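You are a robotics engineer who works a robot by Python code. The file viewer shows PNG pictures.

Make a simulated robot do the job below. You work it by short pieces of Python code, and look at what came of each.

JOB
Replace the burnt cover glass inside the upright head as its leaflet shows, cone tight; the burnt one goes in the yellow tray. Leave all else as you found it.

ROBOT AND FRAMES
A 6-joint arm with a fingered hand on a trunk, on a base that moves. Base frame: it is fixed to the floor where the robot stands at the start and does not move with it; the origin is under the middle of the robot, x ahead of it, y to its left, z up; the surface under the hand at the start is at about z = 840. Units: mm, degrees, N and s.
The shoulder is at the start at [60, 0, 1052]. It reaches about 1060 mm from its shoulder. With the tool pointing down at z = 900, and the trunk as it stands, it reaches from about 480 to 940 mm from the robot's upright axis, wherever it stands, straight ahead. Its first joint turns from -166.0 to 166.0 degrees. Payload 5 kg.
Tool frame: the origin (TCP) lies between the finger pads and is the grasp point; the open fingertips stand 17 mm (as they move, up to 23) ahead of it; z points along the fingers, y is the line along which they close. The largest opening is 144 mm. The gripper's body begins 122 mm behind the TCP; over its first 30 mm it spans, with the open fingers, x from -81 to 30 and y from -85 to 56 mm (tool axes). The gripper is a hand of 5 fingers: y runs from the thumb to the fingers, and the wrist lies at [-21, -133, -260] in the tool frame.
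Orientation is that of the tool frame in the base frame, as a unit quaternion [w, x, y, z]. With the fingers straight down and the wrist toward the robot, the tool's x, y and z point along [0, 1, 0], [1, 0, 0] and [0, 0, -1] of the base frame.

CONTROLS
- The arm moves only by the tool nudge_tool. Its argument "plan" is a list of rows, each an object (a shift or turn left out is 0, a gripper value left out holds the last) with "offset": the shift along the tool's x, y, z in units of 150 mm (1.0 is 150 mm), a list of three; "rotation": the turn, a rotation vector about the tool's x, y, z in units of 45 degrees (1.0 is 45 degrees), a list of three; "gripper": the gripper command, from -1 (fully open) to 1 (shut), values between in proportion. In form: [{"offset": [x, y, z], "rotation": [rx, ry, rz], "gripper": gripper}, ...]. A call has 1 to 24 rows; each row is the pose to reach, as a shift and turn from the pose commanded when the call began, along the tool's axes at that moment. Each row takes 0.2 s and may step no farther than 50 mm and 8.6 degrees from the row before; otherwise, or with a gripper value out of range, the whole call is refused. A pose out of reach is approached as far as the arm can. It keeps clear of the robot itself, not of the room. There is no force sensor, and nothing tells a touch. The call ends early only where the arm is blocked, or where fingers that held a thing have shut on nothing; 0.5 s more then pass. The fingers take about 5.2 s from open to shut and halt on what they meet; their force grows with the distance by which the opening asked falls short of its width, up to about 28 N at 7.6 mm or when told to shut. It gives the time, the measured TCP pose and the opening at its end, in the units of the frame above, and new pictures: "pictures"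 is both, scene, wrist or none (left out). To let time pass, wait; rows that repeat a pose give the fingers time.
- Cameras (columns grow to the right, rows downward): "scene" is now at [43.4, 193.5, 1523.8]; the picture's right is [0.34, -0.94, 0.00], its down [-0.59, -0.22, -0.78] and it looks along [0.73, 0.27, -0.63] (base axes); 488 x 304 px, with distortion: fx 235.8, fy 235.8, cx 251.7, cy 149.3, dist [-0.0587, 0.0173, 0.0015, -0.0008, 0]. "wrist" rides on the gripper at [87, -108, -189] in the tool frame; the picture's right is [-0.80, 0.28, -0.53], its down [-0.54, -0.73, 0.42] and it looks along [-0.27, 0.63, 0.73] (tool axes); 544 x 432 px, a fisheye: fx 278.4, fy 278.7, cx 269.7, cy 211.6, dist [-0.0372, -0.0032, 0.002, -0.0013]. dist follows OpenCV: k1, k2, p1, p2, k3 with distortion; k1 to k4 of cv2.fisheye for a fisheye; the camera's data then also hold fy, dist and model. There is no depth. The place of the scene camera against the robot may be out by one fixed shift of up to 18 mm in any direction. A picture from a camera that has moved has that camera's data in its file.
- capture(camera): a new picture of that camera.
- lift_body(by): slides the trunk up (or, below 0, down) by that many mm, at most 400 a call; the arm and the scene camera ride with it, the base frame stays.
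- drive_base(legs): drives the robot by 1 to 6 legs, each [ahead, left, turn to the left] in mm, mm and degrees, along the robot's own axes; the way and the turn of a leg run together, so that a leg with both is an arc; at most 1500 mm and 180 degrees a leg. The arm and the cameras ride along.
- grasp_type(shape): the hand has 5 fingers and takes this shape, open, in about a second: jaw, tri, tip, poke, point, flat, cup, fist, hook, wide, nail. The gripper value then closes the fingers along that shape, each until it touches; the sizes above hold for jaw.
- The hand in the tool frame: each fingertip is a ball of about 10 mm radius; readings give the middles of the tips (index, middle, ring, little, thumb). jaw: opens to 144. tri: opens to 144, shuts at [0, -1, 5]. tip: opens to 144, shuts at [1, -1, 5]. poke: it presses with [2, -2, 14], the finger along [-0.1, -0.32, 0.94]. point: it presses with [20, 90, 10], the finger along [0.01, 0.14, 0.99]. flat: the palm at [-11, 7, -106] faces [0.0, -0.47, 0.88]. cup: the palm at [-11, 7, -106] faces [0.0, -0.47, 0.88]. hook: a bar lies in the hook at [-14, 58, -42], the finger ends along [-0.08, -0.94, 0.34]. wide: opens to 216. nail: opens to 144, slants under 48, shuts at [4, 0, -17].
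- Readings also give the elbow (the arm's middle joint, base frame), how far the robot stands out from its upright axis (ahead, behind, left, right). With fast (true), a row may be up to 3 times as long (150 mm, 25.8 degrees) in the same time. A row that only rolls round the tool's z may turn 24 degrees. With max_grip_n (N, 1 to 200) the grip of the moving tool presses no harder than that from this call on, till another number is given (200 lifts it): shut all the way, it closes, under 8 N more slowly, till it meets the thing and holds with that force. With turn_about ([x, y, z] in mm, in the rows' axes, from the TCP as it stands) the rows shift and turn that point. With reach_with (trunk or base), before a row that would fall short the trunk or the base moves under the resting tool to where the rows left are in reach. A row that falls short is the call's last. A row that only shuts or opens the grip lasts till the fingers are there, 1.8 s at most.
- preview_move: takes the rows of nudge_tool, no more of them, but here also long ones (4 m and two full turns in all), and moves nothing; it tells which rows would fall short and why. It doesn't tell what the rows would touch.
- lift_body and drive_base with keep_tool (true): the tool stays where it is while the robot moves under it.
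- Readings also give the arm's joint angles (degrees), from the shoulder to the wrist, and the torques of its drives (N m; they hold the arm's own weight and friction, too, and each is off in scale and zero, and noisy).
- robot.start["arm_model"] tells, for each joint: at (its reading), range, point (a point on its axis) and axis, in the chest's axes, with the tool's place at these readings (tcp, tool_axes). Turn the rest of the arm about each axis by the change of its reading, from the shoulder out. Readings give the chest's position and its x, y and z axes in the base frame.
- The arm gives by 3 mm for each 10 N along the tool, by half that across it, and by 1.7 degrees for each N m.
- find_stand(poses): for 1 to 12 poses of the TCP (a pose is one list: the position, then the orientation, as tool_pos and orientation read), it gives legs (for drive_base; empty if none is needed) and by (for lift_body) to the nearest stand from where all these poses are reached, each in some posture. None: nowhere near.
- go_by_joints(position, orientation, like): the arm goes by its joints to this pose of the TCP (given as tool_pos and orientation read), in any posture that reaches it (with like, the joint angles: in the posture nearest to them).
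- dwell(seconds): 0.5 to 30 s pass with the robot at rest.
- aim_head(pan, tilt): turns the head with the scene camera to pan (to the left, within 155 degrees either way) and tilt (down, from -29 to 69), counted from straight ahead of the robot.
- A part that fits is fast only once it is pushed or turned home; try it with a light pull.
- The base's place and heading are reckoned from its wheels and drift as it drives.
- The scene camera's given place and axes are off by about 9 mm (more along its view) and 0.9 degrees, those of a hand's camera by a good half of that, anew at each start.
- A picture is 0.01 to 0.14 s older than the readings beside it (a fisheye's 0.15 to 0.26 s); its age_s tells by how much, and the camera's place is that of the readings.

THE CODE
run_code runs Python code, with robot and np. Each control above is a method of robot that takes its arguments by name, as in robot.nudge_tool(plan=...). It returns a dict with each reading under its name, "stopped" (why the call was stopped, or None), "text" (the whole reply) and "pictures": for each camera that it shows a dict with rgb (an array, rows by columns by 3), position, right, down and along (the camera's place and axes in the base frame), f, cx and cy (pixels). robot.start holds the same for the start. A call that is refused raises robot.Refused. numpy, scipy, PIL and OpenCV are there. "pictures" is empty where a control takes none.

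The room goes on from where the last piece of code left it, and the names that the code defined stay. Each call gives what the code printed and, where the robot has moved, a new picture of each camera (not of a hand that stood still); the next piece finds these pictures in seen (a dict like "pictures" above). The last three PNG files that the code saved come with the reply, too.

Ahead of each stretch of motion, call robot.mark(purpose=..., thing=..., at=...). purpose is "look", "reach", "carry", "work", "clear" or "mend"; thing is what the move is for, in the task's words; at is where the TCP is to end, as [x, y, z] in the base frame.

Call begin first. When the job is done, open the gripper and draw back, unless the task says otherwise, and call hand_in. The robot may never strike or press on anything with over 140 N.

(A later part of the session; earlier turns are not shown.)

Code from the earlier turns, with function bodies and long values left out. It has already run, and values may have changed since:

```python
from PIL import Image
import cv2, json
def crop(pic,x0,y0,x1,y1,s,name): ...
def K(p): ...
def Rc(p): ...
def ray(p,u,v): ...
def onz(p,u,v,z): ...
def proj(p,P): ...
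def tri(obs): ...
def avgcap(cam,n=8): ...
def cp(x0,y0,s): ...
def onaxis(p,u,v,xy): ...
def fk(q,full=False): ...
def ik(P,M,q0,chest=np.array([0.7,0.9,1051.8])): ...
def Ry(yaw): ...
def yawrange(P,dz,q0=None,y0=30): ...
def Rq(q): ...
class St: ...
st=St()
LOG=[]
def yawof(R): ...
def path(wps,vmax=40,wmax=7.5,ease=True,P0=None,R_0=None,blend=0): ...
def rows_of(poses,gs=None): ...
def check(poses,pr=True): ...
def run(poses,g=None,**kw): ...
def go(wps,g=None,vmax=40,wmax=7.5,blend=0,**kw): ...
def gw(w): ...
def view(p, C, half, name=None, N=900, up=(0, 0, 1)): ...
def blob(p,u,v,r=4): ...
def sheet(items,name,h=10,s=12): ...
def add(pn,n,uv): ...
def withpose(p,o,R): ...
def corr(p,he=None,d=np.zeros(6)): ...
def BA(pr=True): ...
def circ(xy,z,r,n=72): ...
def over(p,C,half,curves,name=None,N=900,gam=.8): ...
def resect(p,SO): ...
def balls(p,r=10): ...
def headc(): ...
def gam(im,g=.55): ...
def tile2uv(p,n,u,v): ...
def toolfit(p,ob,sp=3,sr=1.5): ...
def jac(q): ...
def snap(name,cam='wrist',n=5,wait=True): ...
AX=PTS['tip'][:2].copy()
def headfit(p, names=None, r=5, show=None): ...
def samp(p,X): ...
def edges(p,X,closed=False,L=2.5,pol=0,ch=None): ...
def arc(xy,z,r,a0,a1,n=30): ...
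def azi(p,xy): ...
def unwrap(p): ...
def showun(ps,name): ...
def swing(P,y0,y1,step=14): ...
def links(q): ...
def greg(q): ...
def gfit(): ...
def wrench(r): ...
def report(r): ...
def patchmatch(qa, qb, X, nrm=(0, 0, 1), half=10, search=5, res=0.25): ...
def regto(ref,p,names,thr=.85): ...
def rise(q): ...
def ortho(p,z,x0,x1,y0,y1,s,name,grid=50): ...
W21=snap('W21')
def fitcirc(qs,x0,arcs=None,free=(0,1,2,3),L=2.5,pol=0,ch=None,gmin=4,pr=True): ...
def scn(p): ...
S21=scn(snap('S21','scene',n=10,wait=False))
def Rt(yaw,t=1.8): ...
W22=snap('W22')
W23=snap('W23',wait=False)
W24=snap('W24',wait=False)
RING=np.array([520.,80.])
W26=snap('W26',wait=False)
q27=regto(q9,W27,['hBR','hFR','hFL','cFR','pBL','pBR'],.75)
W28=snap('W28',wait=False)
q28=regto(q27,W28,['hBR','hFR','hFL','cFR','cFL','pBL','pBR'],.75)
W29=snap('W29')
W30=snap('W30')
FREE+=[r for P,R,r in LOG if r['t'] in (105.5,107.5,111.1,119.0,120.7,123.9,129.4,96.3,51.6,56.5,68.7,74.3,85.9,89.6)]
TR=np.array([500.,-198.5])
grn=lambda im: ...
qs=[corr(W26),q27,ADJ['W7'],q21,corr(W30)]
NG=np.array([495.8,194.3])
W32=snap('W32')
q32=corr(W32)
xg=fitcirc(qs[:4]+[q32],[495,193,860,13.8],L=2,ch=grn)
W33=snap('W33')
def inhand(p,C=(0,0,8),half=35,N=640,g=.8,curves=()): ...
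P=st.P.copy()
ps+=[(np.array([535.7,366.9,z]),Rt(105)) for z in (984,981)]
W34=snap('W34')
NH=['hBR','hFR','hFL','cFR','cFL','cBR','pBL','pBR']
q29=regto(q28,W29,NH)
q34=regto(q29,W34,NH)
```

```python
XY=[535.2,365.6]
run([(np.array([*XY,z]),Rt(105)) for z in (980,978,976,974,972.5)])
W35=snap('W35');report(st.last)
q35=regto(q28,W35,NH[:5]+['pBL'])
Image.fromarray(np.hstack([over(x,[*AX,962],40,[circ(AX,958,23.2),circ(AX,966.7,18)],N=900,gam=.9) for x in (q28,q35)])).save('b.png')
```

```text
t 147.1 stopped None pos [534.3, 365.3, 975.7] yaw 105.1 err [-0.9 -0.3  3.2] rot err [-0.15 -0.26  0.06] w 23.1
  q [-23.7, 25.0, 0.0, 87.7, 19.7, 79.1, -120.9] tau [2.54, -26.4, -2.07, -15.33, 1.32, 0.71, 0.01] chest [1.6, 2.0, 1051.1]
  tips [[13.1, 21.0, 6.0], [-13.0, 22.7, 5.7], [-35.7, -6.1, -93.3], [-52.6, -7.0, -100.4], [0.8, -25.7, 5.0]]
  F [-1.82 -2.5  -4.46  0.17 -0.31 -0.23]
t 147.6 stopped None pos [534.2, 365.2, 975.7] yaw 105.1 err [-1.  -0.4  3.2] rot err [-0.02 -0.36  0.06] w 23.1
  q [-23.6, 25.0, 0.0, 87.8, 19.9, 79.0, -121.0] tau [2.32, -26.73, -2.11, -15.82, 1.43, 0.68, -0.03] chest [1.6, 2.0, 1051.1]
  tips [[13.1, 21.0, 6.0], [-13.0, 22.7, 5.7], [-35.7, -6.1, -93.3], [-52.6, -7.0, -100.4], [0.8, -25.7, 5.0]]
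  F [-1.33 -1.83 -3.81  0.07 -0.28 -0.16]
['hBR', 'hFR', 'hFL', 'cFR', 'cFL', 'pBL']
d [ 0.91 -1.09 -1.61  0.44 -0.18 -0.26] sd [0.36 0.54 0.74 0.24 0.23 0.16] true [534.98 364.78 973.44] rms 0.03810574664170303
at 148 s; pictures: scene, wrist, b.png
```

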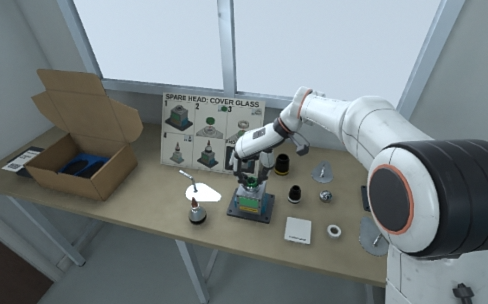

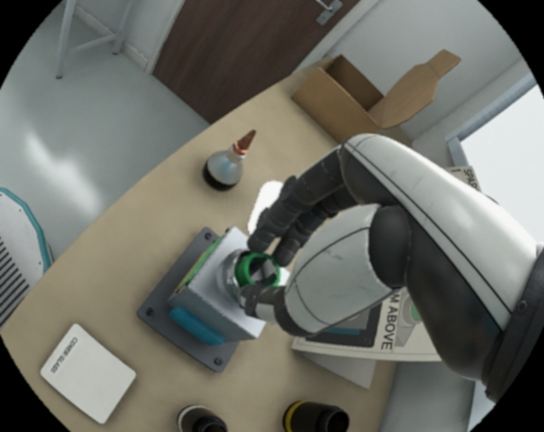

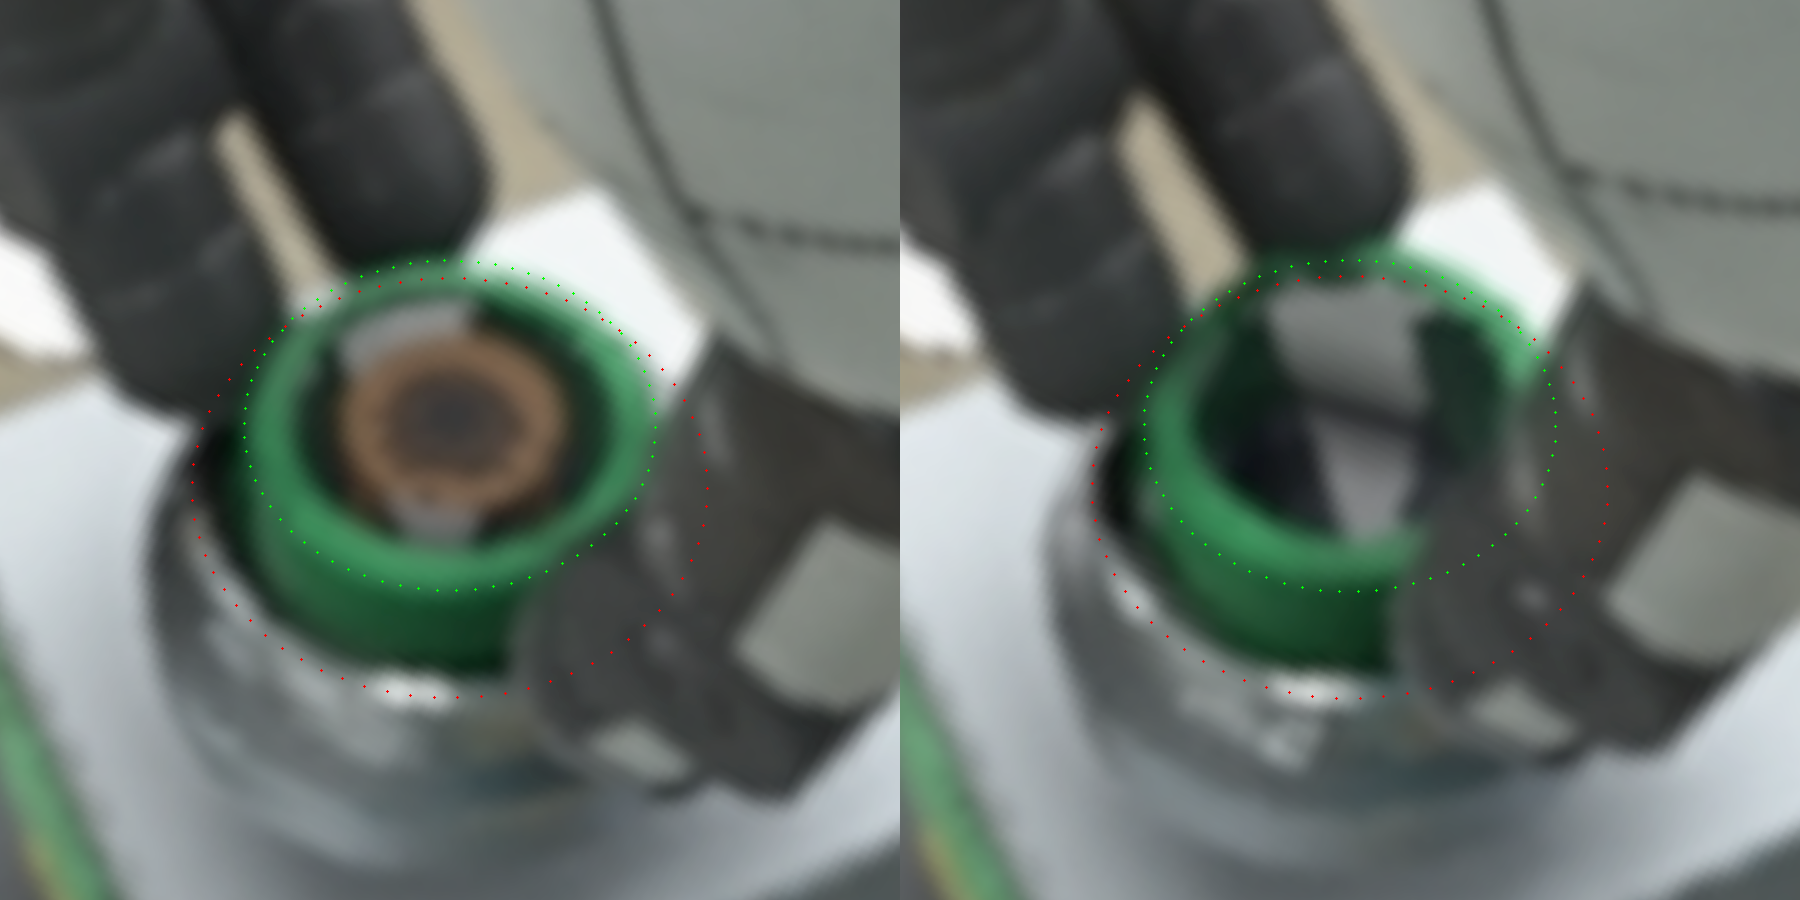

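```python
robot.mark(purpose='clear',thing='new cover glass',at=[535,365,1005])
run([(st.P,st.R)],g=gw(46))
W36=snap('W36',wait=False)
q36=regto(q28,W36,NH[:5]+['pBL'])
Image.fromarray(np.hstack([over(x,[*AX,962],40,[circ(AX,958,23.2),circ(AX,966.7,18)],N=900,gam=.9) for x in (q28,q36)])).save('b.png')
```

```text
t 149.1 stopped None pos [534.7, 364.2, 973.5] yaw 105.1 err [-0.5 -1.4  1. ] rot err [-0.29 -0.04  0.06] w 46.1
  q [-23.7, 25.1, 0.0, 87.9, 19.7, 79.0, -120.9] tau [1.63, -28.97, -2.17, -17.96, 2.26, 1.04, 0.06] chest [1.7, 2.0, 1051.0]
  tips [[11.9, 32.4, 5.9], [-13.1, 33.8, 5.0], [-36.0, -9.8, -81.4], [-53.4, -10.3, -90.2], [0.2, -34.2, 3.6]]
  F [-0.3   0.17  0.46 -0.14 -0.07 -0.06]
['hBR', 'hFR', 'hFL', 'cFR', 'cFL', 'pBL']
d [ 0.28 -0.28 -1.42  0.57 -0.2  -0.26] sd [0.35 0.53 0.73 0.24 0.23 0.16] true [534.64 364.01 971.43] rms 0.10000391098329278
at 149 s; pictures: scene, wrist, b.png
```

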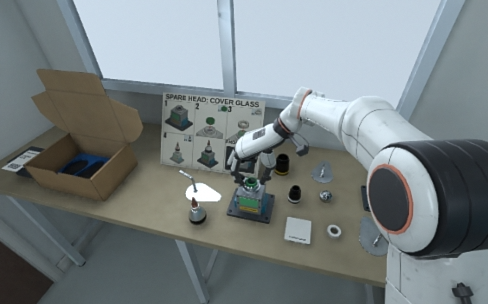

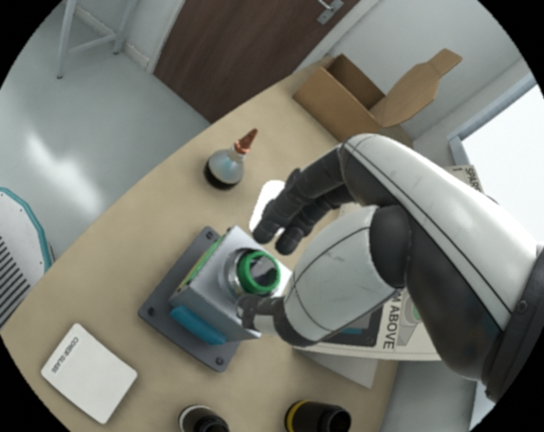

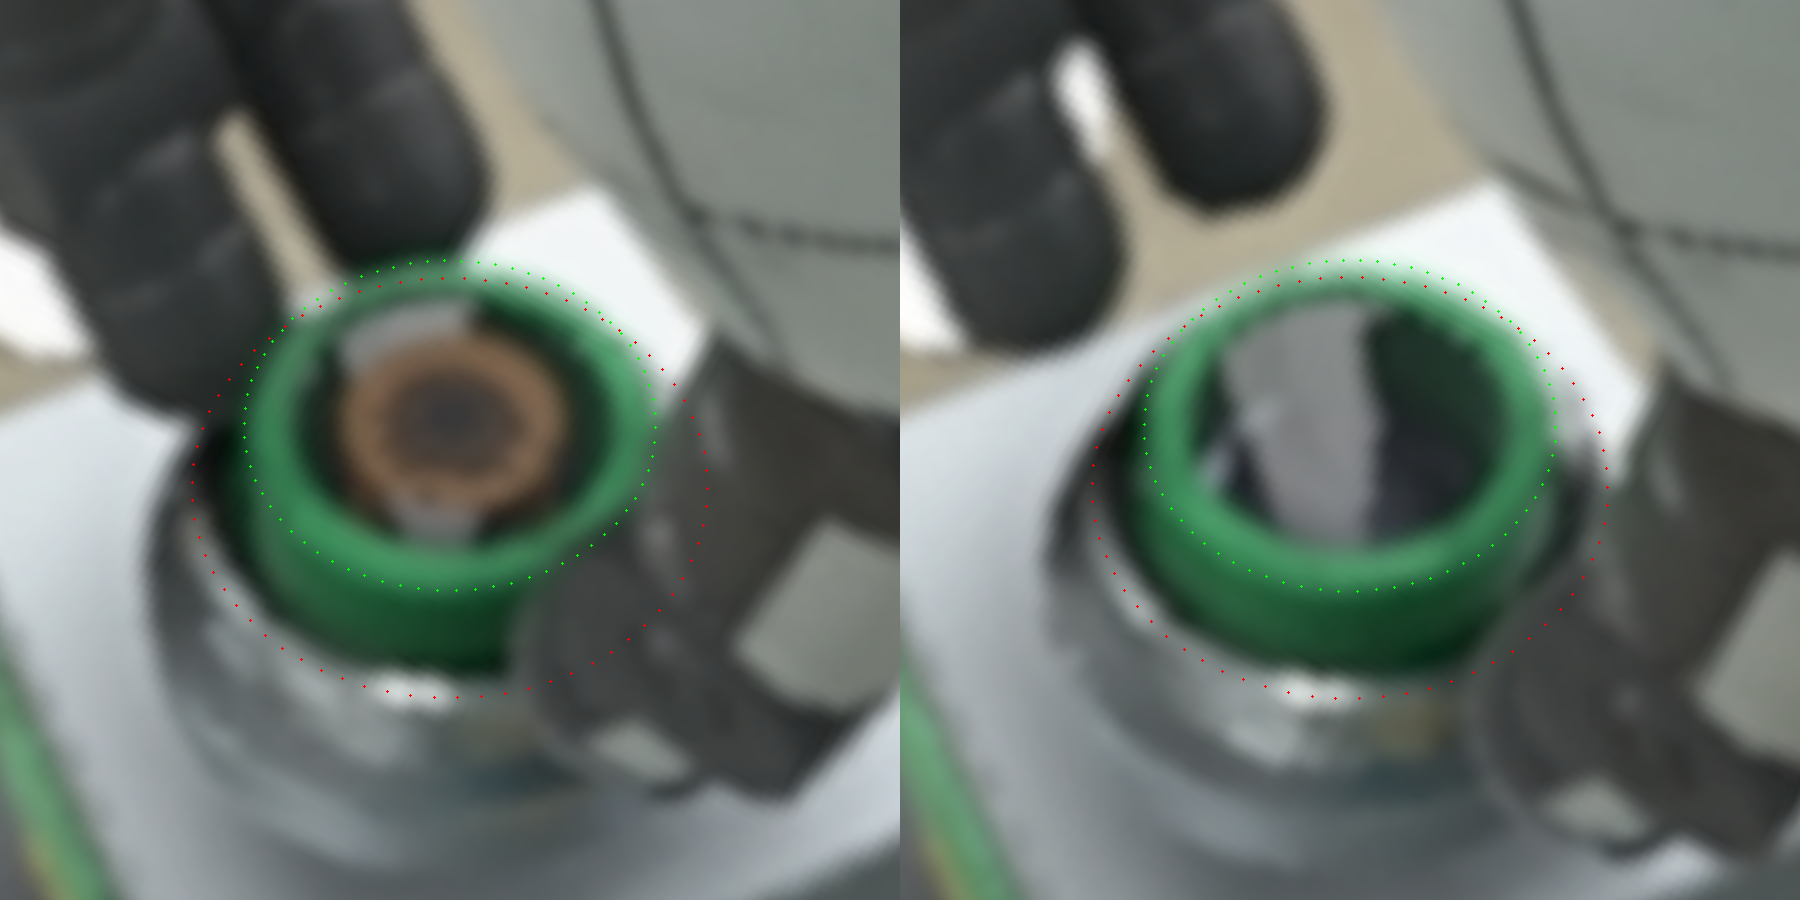

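```python
xr=fitcirc([q32,corr(W33),corr(W26),corr(W30)],[519.3,80.6,852.8,12.4],L=2.5,arcs=[[(-100,100)]]*4)
robot.mark(purpose='reach',thing='white ring on the bench',at=[*xr[:2],856])
RP=xr[:2]+[0.3,0.9]
P=st.P.copy()
ps=[(P+[0,0,z],Rt(105)) for z in (4,14)]
ps+=path([([535,362,1012],Rt(104,1.5)),([528,260,1010],Rt(95,1)),([*RP,930],Ry(75)),([*RP,875],Ry(75))],vmax=32,blend=.6,P0=ps[-1][0])
ps+=[(np.array([*RP,z]),Ry(75)) for z in (866,860,857.5)]
assert check(ps);run(ps,g=gw(60))
FREE.append(LOG[-1][2])
W37=snap('W37');q=corr(W37);report(st.last)
x=fitcirc([q],[*xr[:2],852.8,12.4],arcs=[[(-130,100)]],free=(0,1,2),L=3);print(q['aR'].T@(x[:3]-q['aP']))
x=fitcirc([q],[*xr[:2],852.8,12.4],arcs=[[(-130,100)]],free=(0,1),L=3);print(q['aR'].T@(x[:3]-q['aP']))
over(q,[*RING,850],55,balls(q),'b.png',N=800,gam=.9)
q26=corr(W26);q37=regto(q26,W37,['hBR','hFR','lc','lBR','lTR'],.8)
Image.fromarray(np.hstack([over(x,[*AX,960],40,[circ(AX,966.7,18),circ(AX,958,23.2)],N=800,gam=.9) for x in (q26,q37)])).save('a.png')
```

```text
circle [519.37  80.16 852.04  12.09] rms px 0.50
rows 18 max joint step 4.3 end [   7.05   15.41    0.    119.93   33.79   59.88 -132.76]
t 153.2 stopped None pos [519.7, 77.5, 858.8] yaw 74.9 err [ 0.03 -3.56  1.3 ] rot err [-0.08  0.24 -0.06] w 59.9
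  q [7.1, 15.3, 0.0, 119.8, 33.4, 60.2, -132.4] tau [1.97, -22.52, -2.36, -14.46, 1.73, 1.22, -0.02] chest [1.5, 1.1, 1051.0]
  tips [[11.9, 40.1, 6.4], [-12.8, 40.2, 4.5], [-35.8, -9.9, -77.9], [-50.8, -12.3, -88.6], [0.1, -41.8, 3.2]]
  F [-2.07 -0.18  0.56 -0.12 -0.56 -0.29]
t 153.7 stopped None pos [519.8, 77.4, 859.0] yaw 74.9 err [ 0.13 -3.66  1.5 ] rot err [-0.08  0.24 -0.06] w 59.9
  q [7.1, 15.3, 0.0, 119.8, 33.4, 60.1, -132.4] tau [1.59, -22.3, -2.29, -15.17, 1.69, 1.32, 0.02] chest [1.5, 1.1, 1051.0]
  tips [[11.9, 40.1, 6.4], [-12.8, 40.2, 4.5], [-35.8, -9.9, -77.9], [-50.8, -12.3, -88.6], [0.1, -41.8, 3.2]]
  F [-0.05  0.28  0.95 -0.25  0.05  0.01]
circle [519.47  79.78 852.01  12.4 ] rms px 0.16
[-0.09  1.12  6.45]
circle [519.09  79.49 852.8   12.4 ] rms px 0.17
[0.2  0.73 5.66]
['hBR', 'hFR', 'lc', 'lBR', 'lTR']
d [ 0.21  0.97 -0.84  0.02  0.09 -0.06] sd [1.05 1.88 1.96 0.38 0.39 0.27] true [519.32  79.7  857.62] rms 0.08415208406058534
at 154 s; pictures: scene, wrist, b.png, a.png
```

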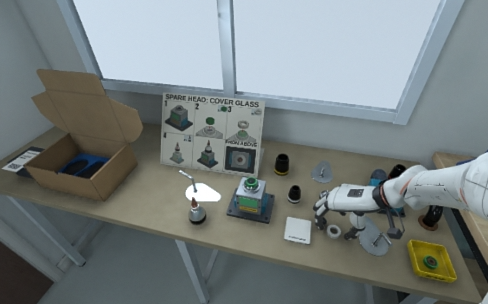

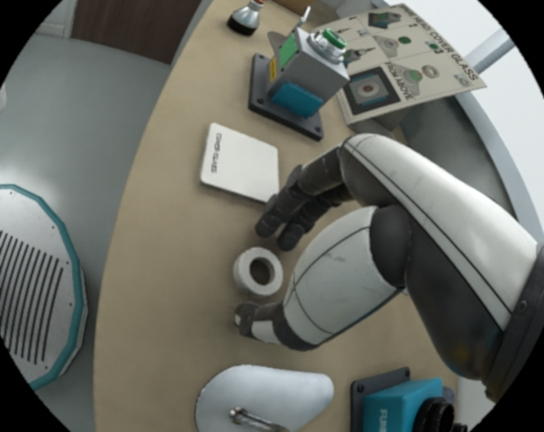

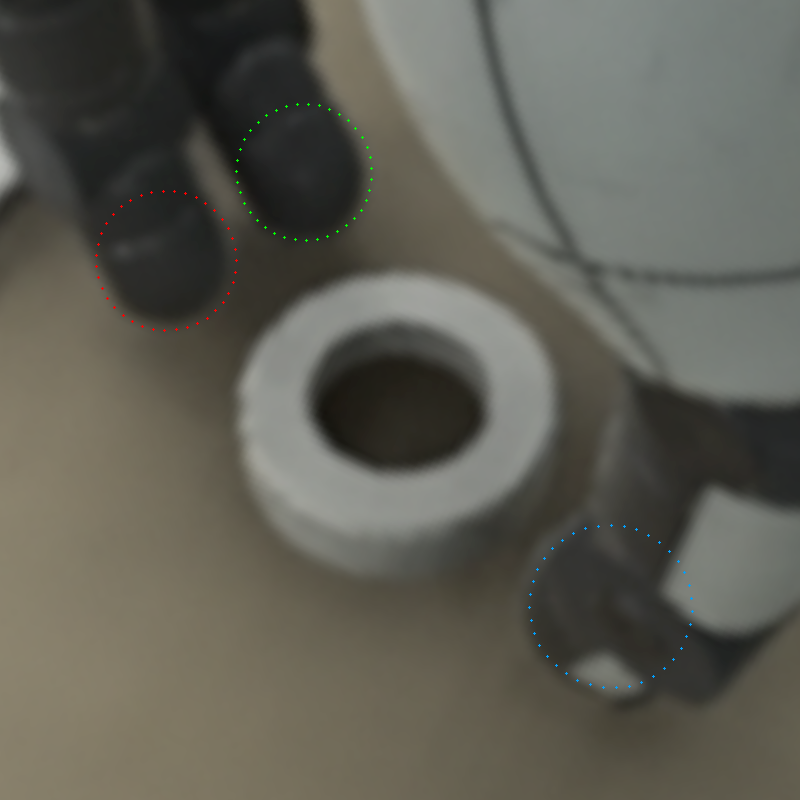

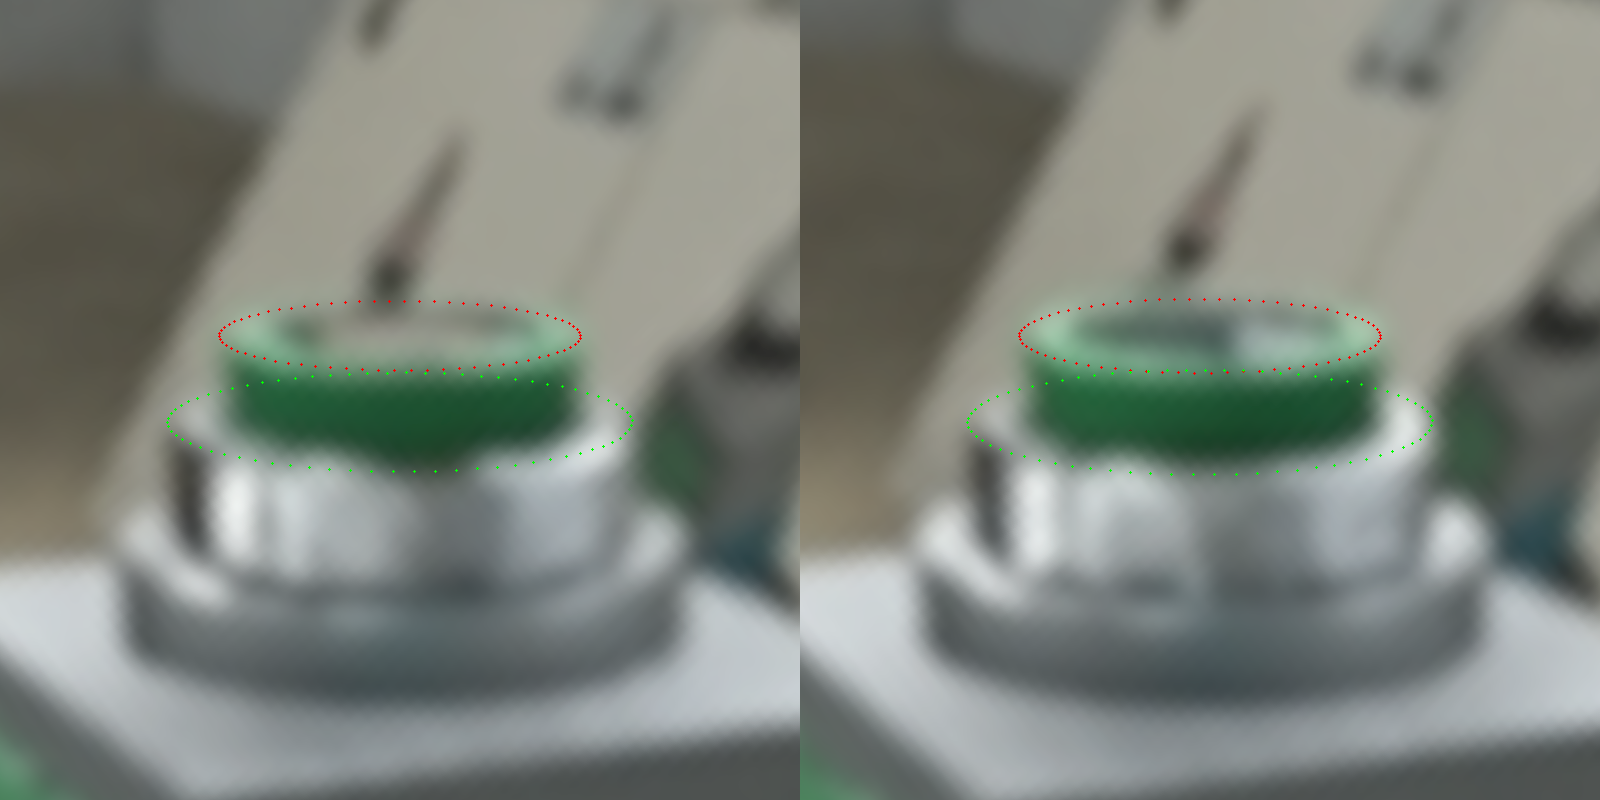

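```python
gfit()
P=np.array([*RP,854.8])
r=run([(P,Ry(75)),(P,Ry(75))],g=[gw(54),1.],max_grip_n=10)
W38=snap('W38');q=corr(W38);report(st.last)
def ringfit(p):
    q=corr(p);x=fitcirc([q],[*q['aP'][:2],q['aP'][2]-3,12.4],arcs=[[(-130,100)]],free=(0,1,2),L=4,pr=False);t=q['aR'].T@(x[:3]-q['aP']);print('ring in tool',t);return t
ringfit(W38)
Image.fromarray(np.hstack([inhand(p) for p in (W23,W37,W38)])).save('a.png')
```

```text
[0.35 0.3  0.27 0.06 0.07 0.03]
t 155.8 stopped None pos [519.5, 78.0, 857.8] yaw 74.9 err [-0.17 -3.06  3.  ] rot err [-0.21  0.14 -0.06] w 35.7
  q [7.0, 15.4, 0.0, 119.8, 33.5, 59.9, -132.4] tau [0.99, -20.85, -1.9, -13.46, 1.53, 1.12, 0.04] chest [1.4, 1.1, 1051.1]
  tips [[12.3, 25.6, 4.7], [-11.9, 26.8, 5.0], [-35.0, -10.0, -85.7], [-50.3, -9.5, -93.2], [-0.4, -30.1, 3.7]]
  F [-1.13  1.83 -2.77 -0.42 -0.23 -0.2 ]
t 156.3 stopped None pos [519.5, 78.1, 857.9] yaw 74.9 err [-0.17 -2.96  3.1 ] rot err [-0.21  0.14 -0.06] w 34.5
  q [7.0, 15.4, 0.0, 119.8, 33.5, 59.9, -132.4] tau [1.66, -20.37, -1.99, -13.7, 1.48, 1.2, 0.0] chest [1.4, 1.1, 1051.1]
  tips [[11.9, 26.5, 6.4], [-11.9, 26.8, 5.0], [-35.0, -8.8, -90.2], [-51.5, -7.5, -98.8], [-0.4, -30.1, 3.7]]
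  F [-0.14  0.16 -3.13  0.1   0.08  0.04]
ring in tool [-0.1  -0.39  4.32]
at 156 s; pictures: scene, wrist, a.png
```

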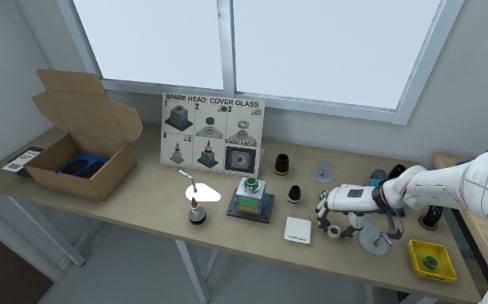

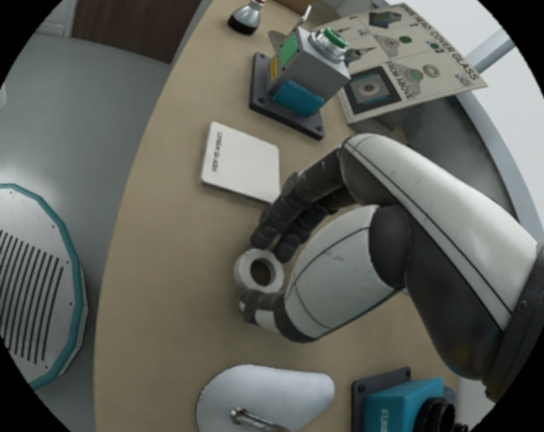

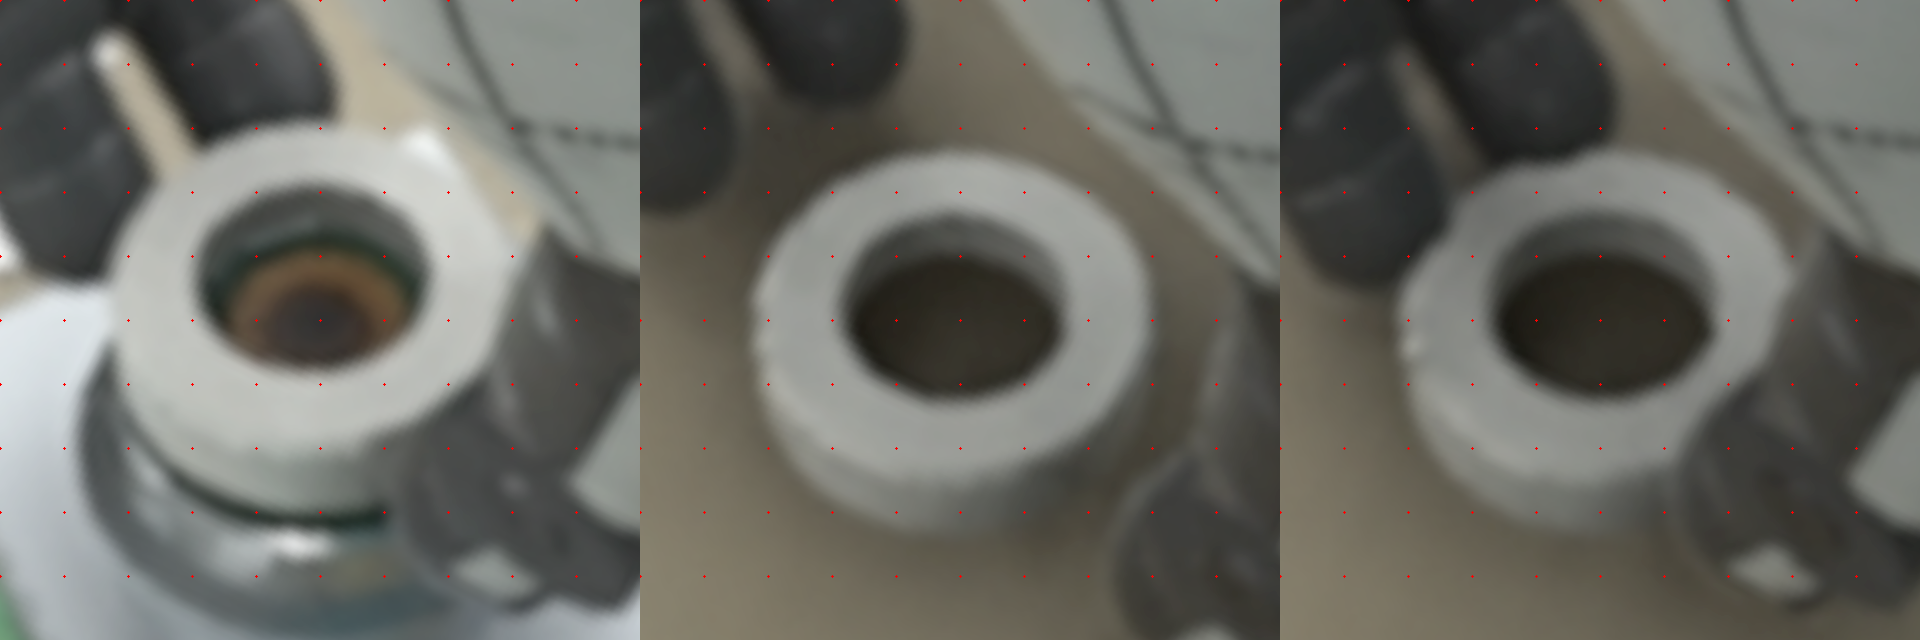

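```python
robot.mark(purpose='carry',thing='white ring: onto the new glass',at=[535,365,982])
P=st.P.copy()
ps=[(P+[0,0,z],Ry(75)) for z in (3,8,18)]
ps+=path([([520,85,935],Ry(76)),([528,250,1016],Ry(94)),([535.4,366.6,1016],Ry(105)),([535.4,366.6,997],Ry(105))],vmax=30,blend=.6,P0=ps[-1][0])
ps+=[(np.array([535.4,366.6,z]),Ry(105)) for z in (991,987.5)]
assert check(ps);run(ps)
W39=snap('W39');t39=ringfit(W39)
q39=regto(q34,W39,NH[:5]+['pBL','pBR'])
q24=regto(q34,W24,NH[:5]+['pBL','pBR']);q23=regto(q34,W23,NH[:5]+['pBL','pBR']);t23=ringfit(W23)
print('seated ring',q23['aP']+q23['aR']@t23,'now',q39['aP']+q39['aR']@t39)
print('glass',fitcirc([q36],[*AX,966,14],L=2,ch=grn,free=(0,1,3)),fitcirc([q27],[*AX,966,14],L=2,ch=grn,free=(0,1,3)))
Image.fromarray(np.hstack([inhand(p) for p in (W24,W38,W39)])).save('a.png')
```

```text
rows 19 max joint step 4.2 end [ -24.61   24.96    0.     85.68   16.89   80.39 -118.3 ]
t 160.6 stopped None pos [534.6, 366.2, 990.7] yaw 104.8 err [-0.8 -0.4  3.2] rot err [ 0.34  0.04 -0.18] w 31.0
  q [-24.4, 24.6, 0.0, 85.7, 17.0, 80.7, -118.5] tau [1.68, -26.44, -2.29, -16.59, 1.73, 0.73, 0.02] chest [1.6, 1.9, 1051.1]
  tips [[12.0, 23.0, 4.5], [-13.2, 22.8, 3.7], [-35.3, -7.3, -93.1], [-51.8, -7.8, -100.3], [2.4, -21.9, 3.8]]
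  F [ 0.19  0.24 -3.55 -0.18  0.14  0.06]
ring in tool [  8.96 -11.99 -25.47]
['hBR', 'hFR', 'hFL', 'cFR', 'cFL', 'pBL']
d [ 0.78 -0.32 -2.97  0.84 -0.16 -0.39] sd [0.42 0.6  0.81 0.25 0.24 0.17] true [535.58 365.83 987.06] rms 0.07289076756992016
['hBR', 'hFR', 'hFL', 'cFR', 'cFL', 'pBL', 'pBR']
d [-0.64 -1.51 -3.1   1.41 -0.5  -0.74] sd [0.43 0.61 0.72 0.24 0.24 0.12] true [535.63 363.96 989.2 ] rms 0.5641600718731031
['hBR', 'hFR', 'hFL', 'cFR', 'cFL', 'pBL', 'pBR']
d [ 0.76 -0.17 -1.95  0.74 -0.23 -0.24] sd [0.36 0.54 0.67 0.22 0.23 0.12] true [535.18 364.99 974.71] rms 0.29278427546975366
ring in tool [ 0.98  0.07 -1.28]
seated ring [534.22 364.75 975.99] now [ 529.84  351.53 1012.27]
circle [534.94 365.59 966.    13.93] rms px 0.22
circle [534.85 365.4  966.    13.87] rms px 0.23
glass [534.94 365.59 966.    13.93] [534.85 365.4  966.    13.87]
at 161 s; pictures: scene, wrist, a.png
```

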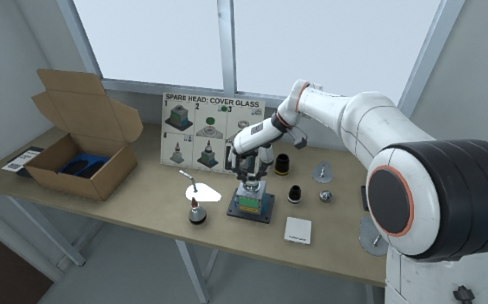

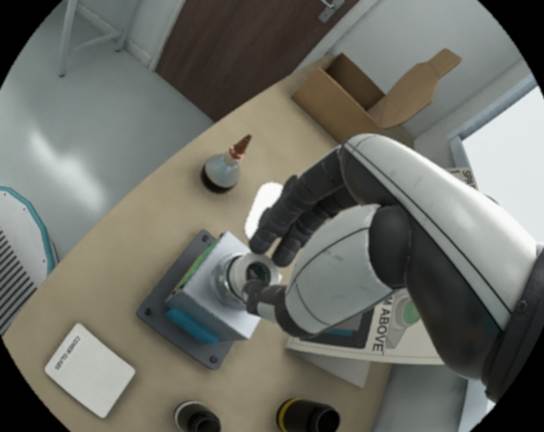

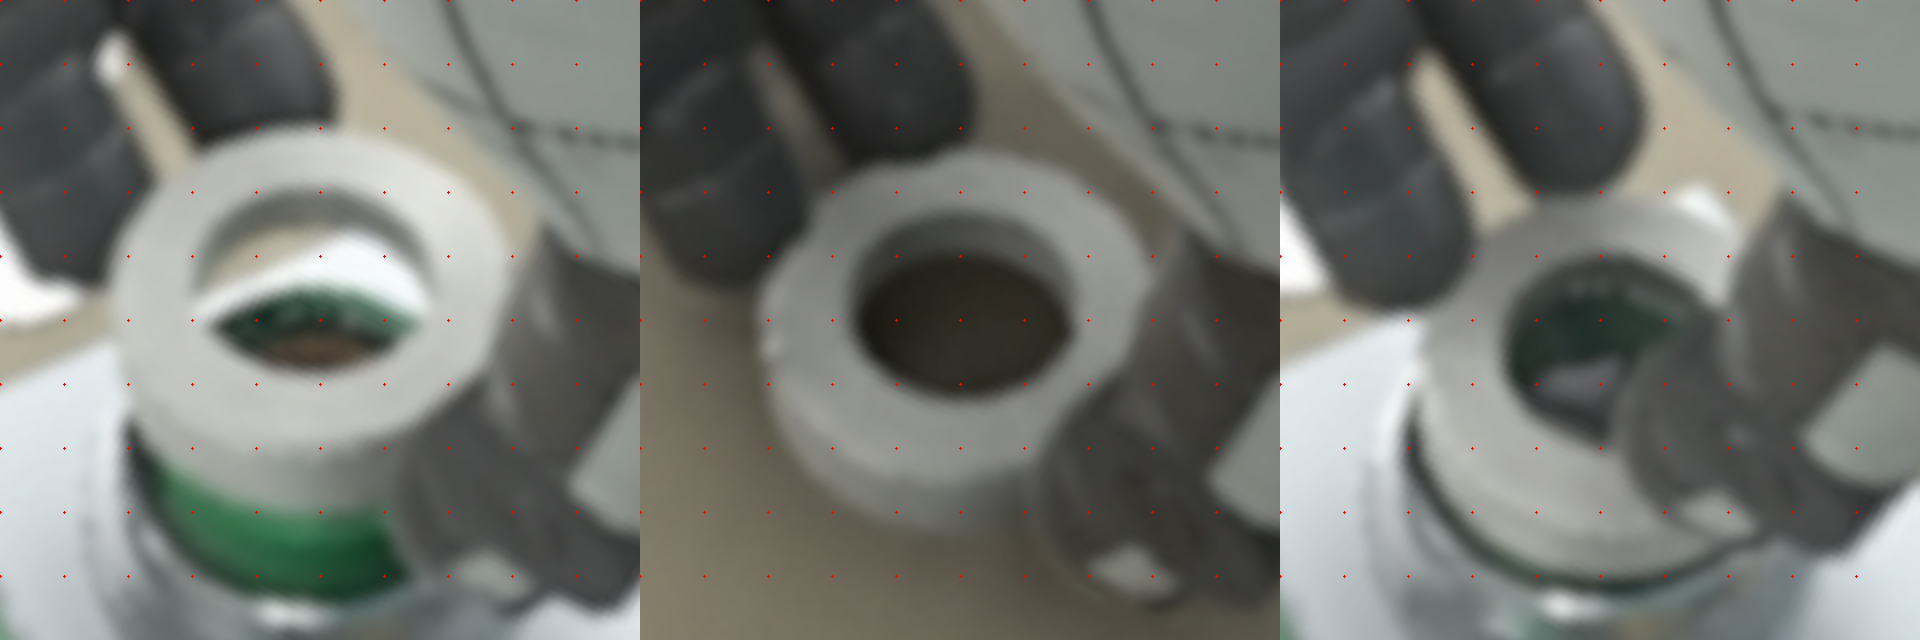

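```python
q22=regto(q34,W22,NH[:5]+['pBL','pBR']);q21b=regto(q34,W21,NH[:5]+['pBL','pBR'],.7)
cr=[circ(AX,976,21.5),circ(AX,964,21.5),circ(AX,976,12.4)]
Image.fromarray(np.hstack([over(x,[*AX,968],38,cr,N=660,gam=.9) for x in (q22,q39,q21b)])).save('a.png')
S39=scn(snap('S39','scene',n=10,wait=False))
Image.fromarray(np.hstack([over(x,[*AX,968],55,cr,N=800,gam=.9) for x in (S21,S39)])).save('b.png')
report(st.last)
```

```text
['hBR', 'hFR', 'hFL', 'cFR', 'cFL', 'pBL', 'pBR']
d [ 0.72  0.14 -2.07  0.63 -0.21 -0.24] sd [0.36 0.54 0.68 0.22 0.23 0.12] true [535.14 365.25 974.55] rms 0.2862257548439763
['hBR', 'hFR', 'hFL', 'cFR', 'cFL', 'pBL']
d [ 0.05 -1.57 -1.79  0.89 -0.24 -0.48] sd [0.62 0.82 0.97 0.28 0.26 0.18] true [ 534.57  364.46 1024.26] rms 0.09163474657889531
t 161.2 stopped None pos [534.4, 366.2, 990.8] yaw 104.8 err [-1.  -0.4  3.3] rot err [ 0.23  0.03 -0.18] w 27.4
  q [-24.4, 24.6, 0.0, 85.7, 17.0, 80.8, -118.5] tau [1.99, -27.1, -2.09, -16.76, 1.78, 0.57, -0.06] chest [1.6, 2.0, 1051.1]
  tips [[11.7, 21.5, 5.6], [-12.4, 22.4, 5.1], [-36.1, -7.7, -90.9], [-52.3, -9.0, -99.2], [0.7, -21.6, 3.2]]
  F [-0.16 -0.41 -3.15  0.03 -0.14 -0.06]
at 161 s; pictures: a.png, b.png
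```

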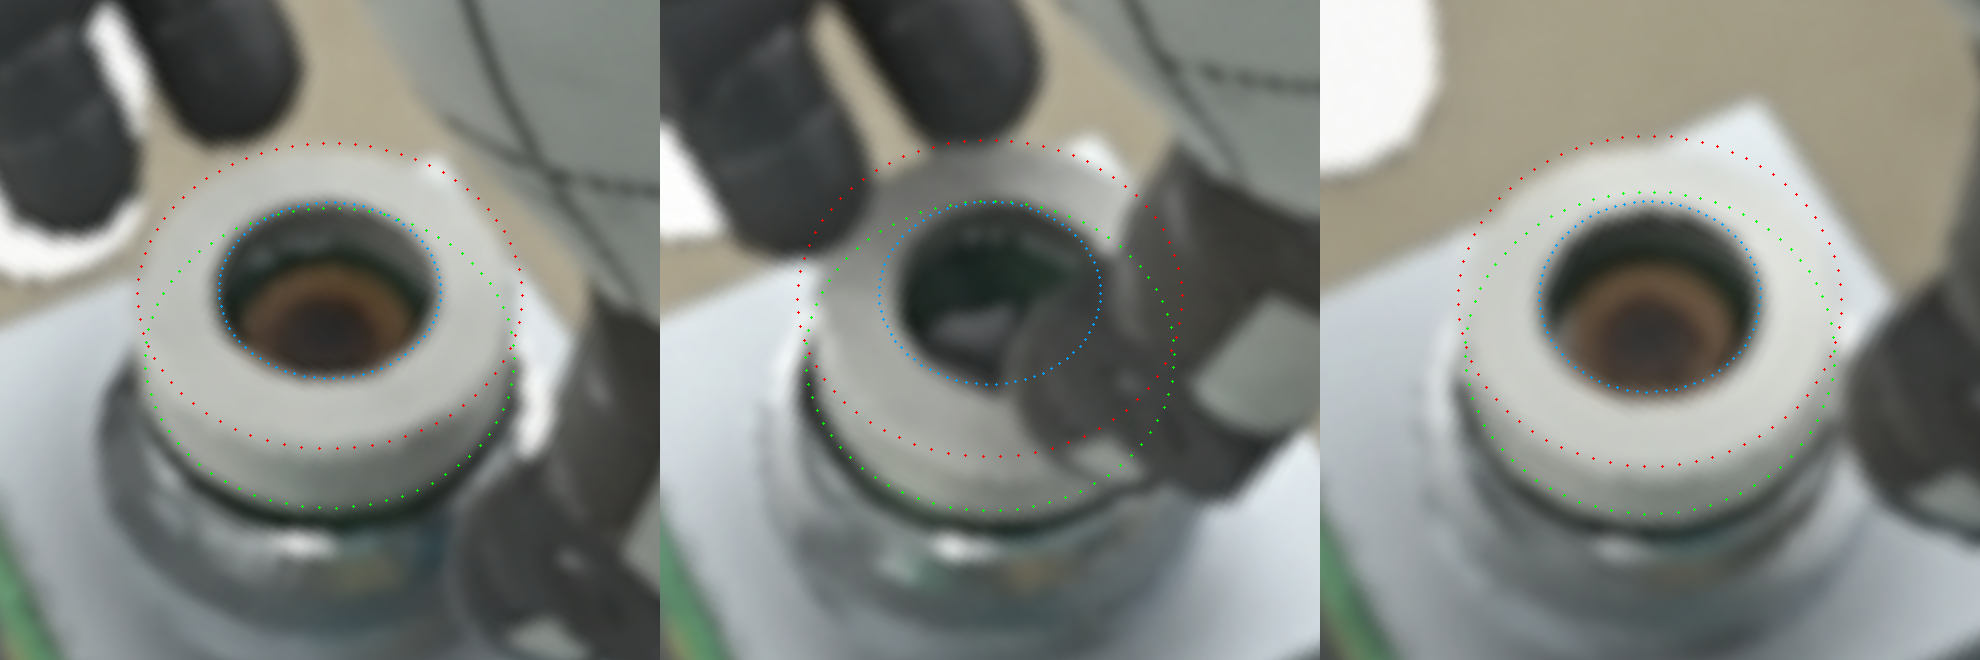

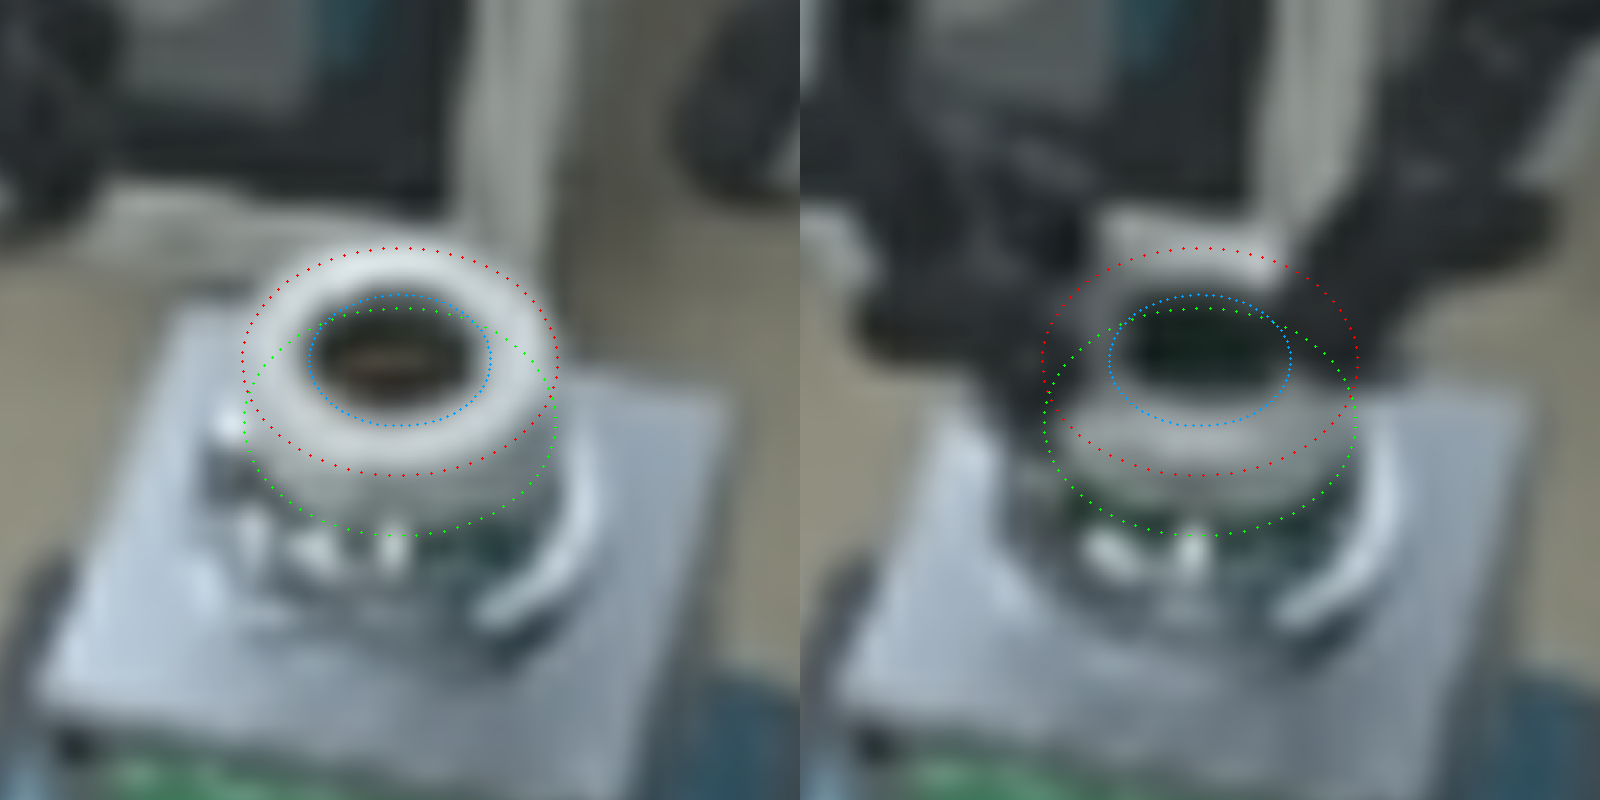

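```python
robot.mark(purpose='mend',thing='white ring: seat it on the glass',at=[535,365,992])
P=np.array([535.4,366.6,990.5])
run([(P,Ry(105)),(P,Ry(105))],g=[gw(30),gw(56)])
W40=snap('W40',wait=False);q40=regto(q34,W40,NH[:5]+['pBL','pBR'])
fitcirc([q40],[*AX,976,12.4],arcs=[[(-180,175)]],free=(0,1),L=4);fitcirc([q22],[*AX,976,12.4],arcs=[[(-180,175)]],free=(0,1),L=4)
Image.fromarray(np.hstack([over(x,[*AX,968],38,cr,N=660,gam=.9) for x in (q22,q40,q21b)])).save('a.png')
S40=scn(snap('S40','scene',n=10,wait=False))
Image.fromarray(np.hstack([over(x,[*AX,968],55,cr,N=800,gam=.9) for x in (S21,S40)])).save('b.png')
```

```text
t 162.7 stopped None pos [535.3, 365.3, 991.3] yaw 104.9 err [-0.1 -1.3  0.8] rot err [ 0.23  0.03 -0.05] w 55.6
  q [-24.4, 24.5, 0.0, 85.7, 16.9, 80.9, -118.5] tau [1.74, -28.74, -2.16, -18.04, 2.2, 0.88, 0.01] chest [1.7, 2.0, 1051.0]
  tips [[11.5, 37.6, 6.2], [-11.6, 37.8, 6.4], [-34.5, -9.8, -77.9], [-51.9, -10.9, -88.8], [0.4, -39.0, 4.0]]
  F [-0.07  0.06  0.   -0.08 -0.04 -0.01]
['hBR', 'hFR', 'hFL', 'cFR', 'cFL', 'pBL']
d [ 0.32 -0.4  -2.5   0.93 -0.26 -0.46] sd [0.43 0.61 0.81 0.25 0.24 0.17] true [535.35 365.18 988.24] rms 0.07635822803344137
circle [534.7  363.37 976.    12.4 ] rms px 0.12
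circle [534.36 365.35 976.    12.4 ] rms px 0.10
at 163 s; pictures: scene, wrist, a.png, b.png
```

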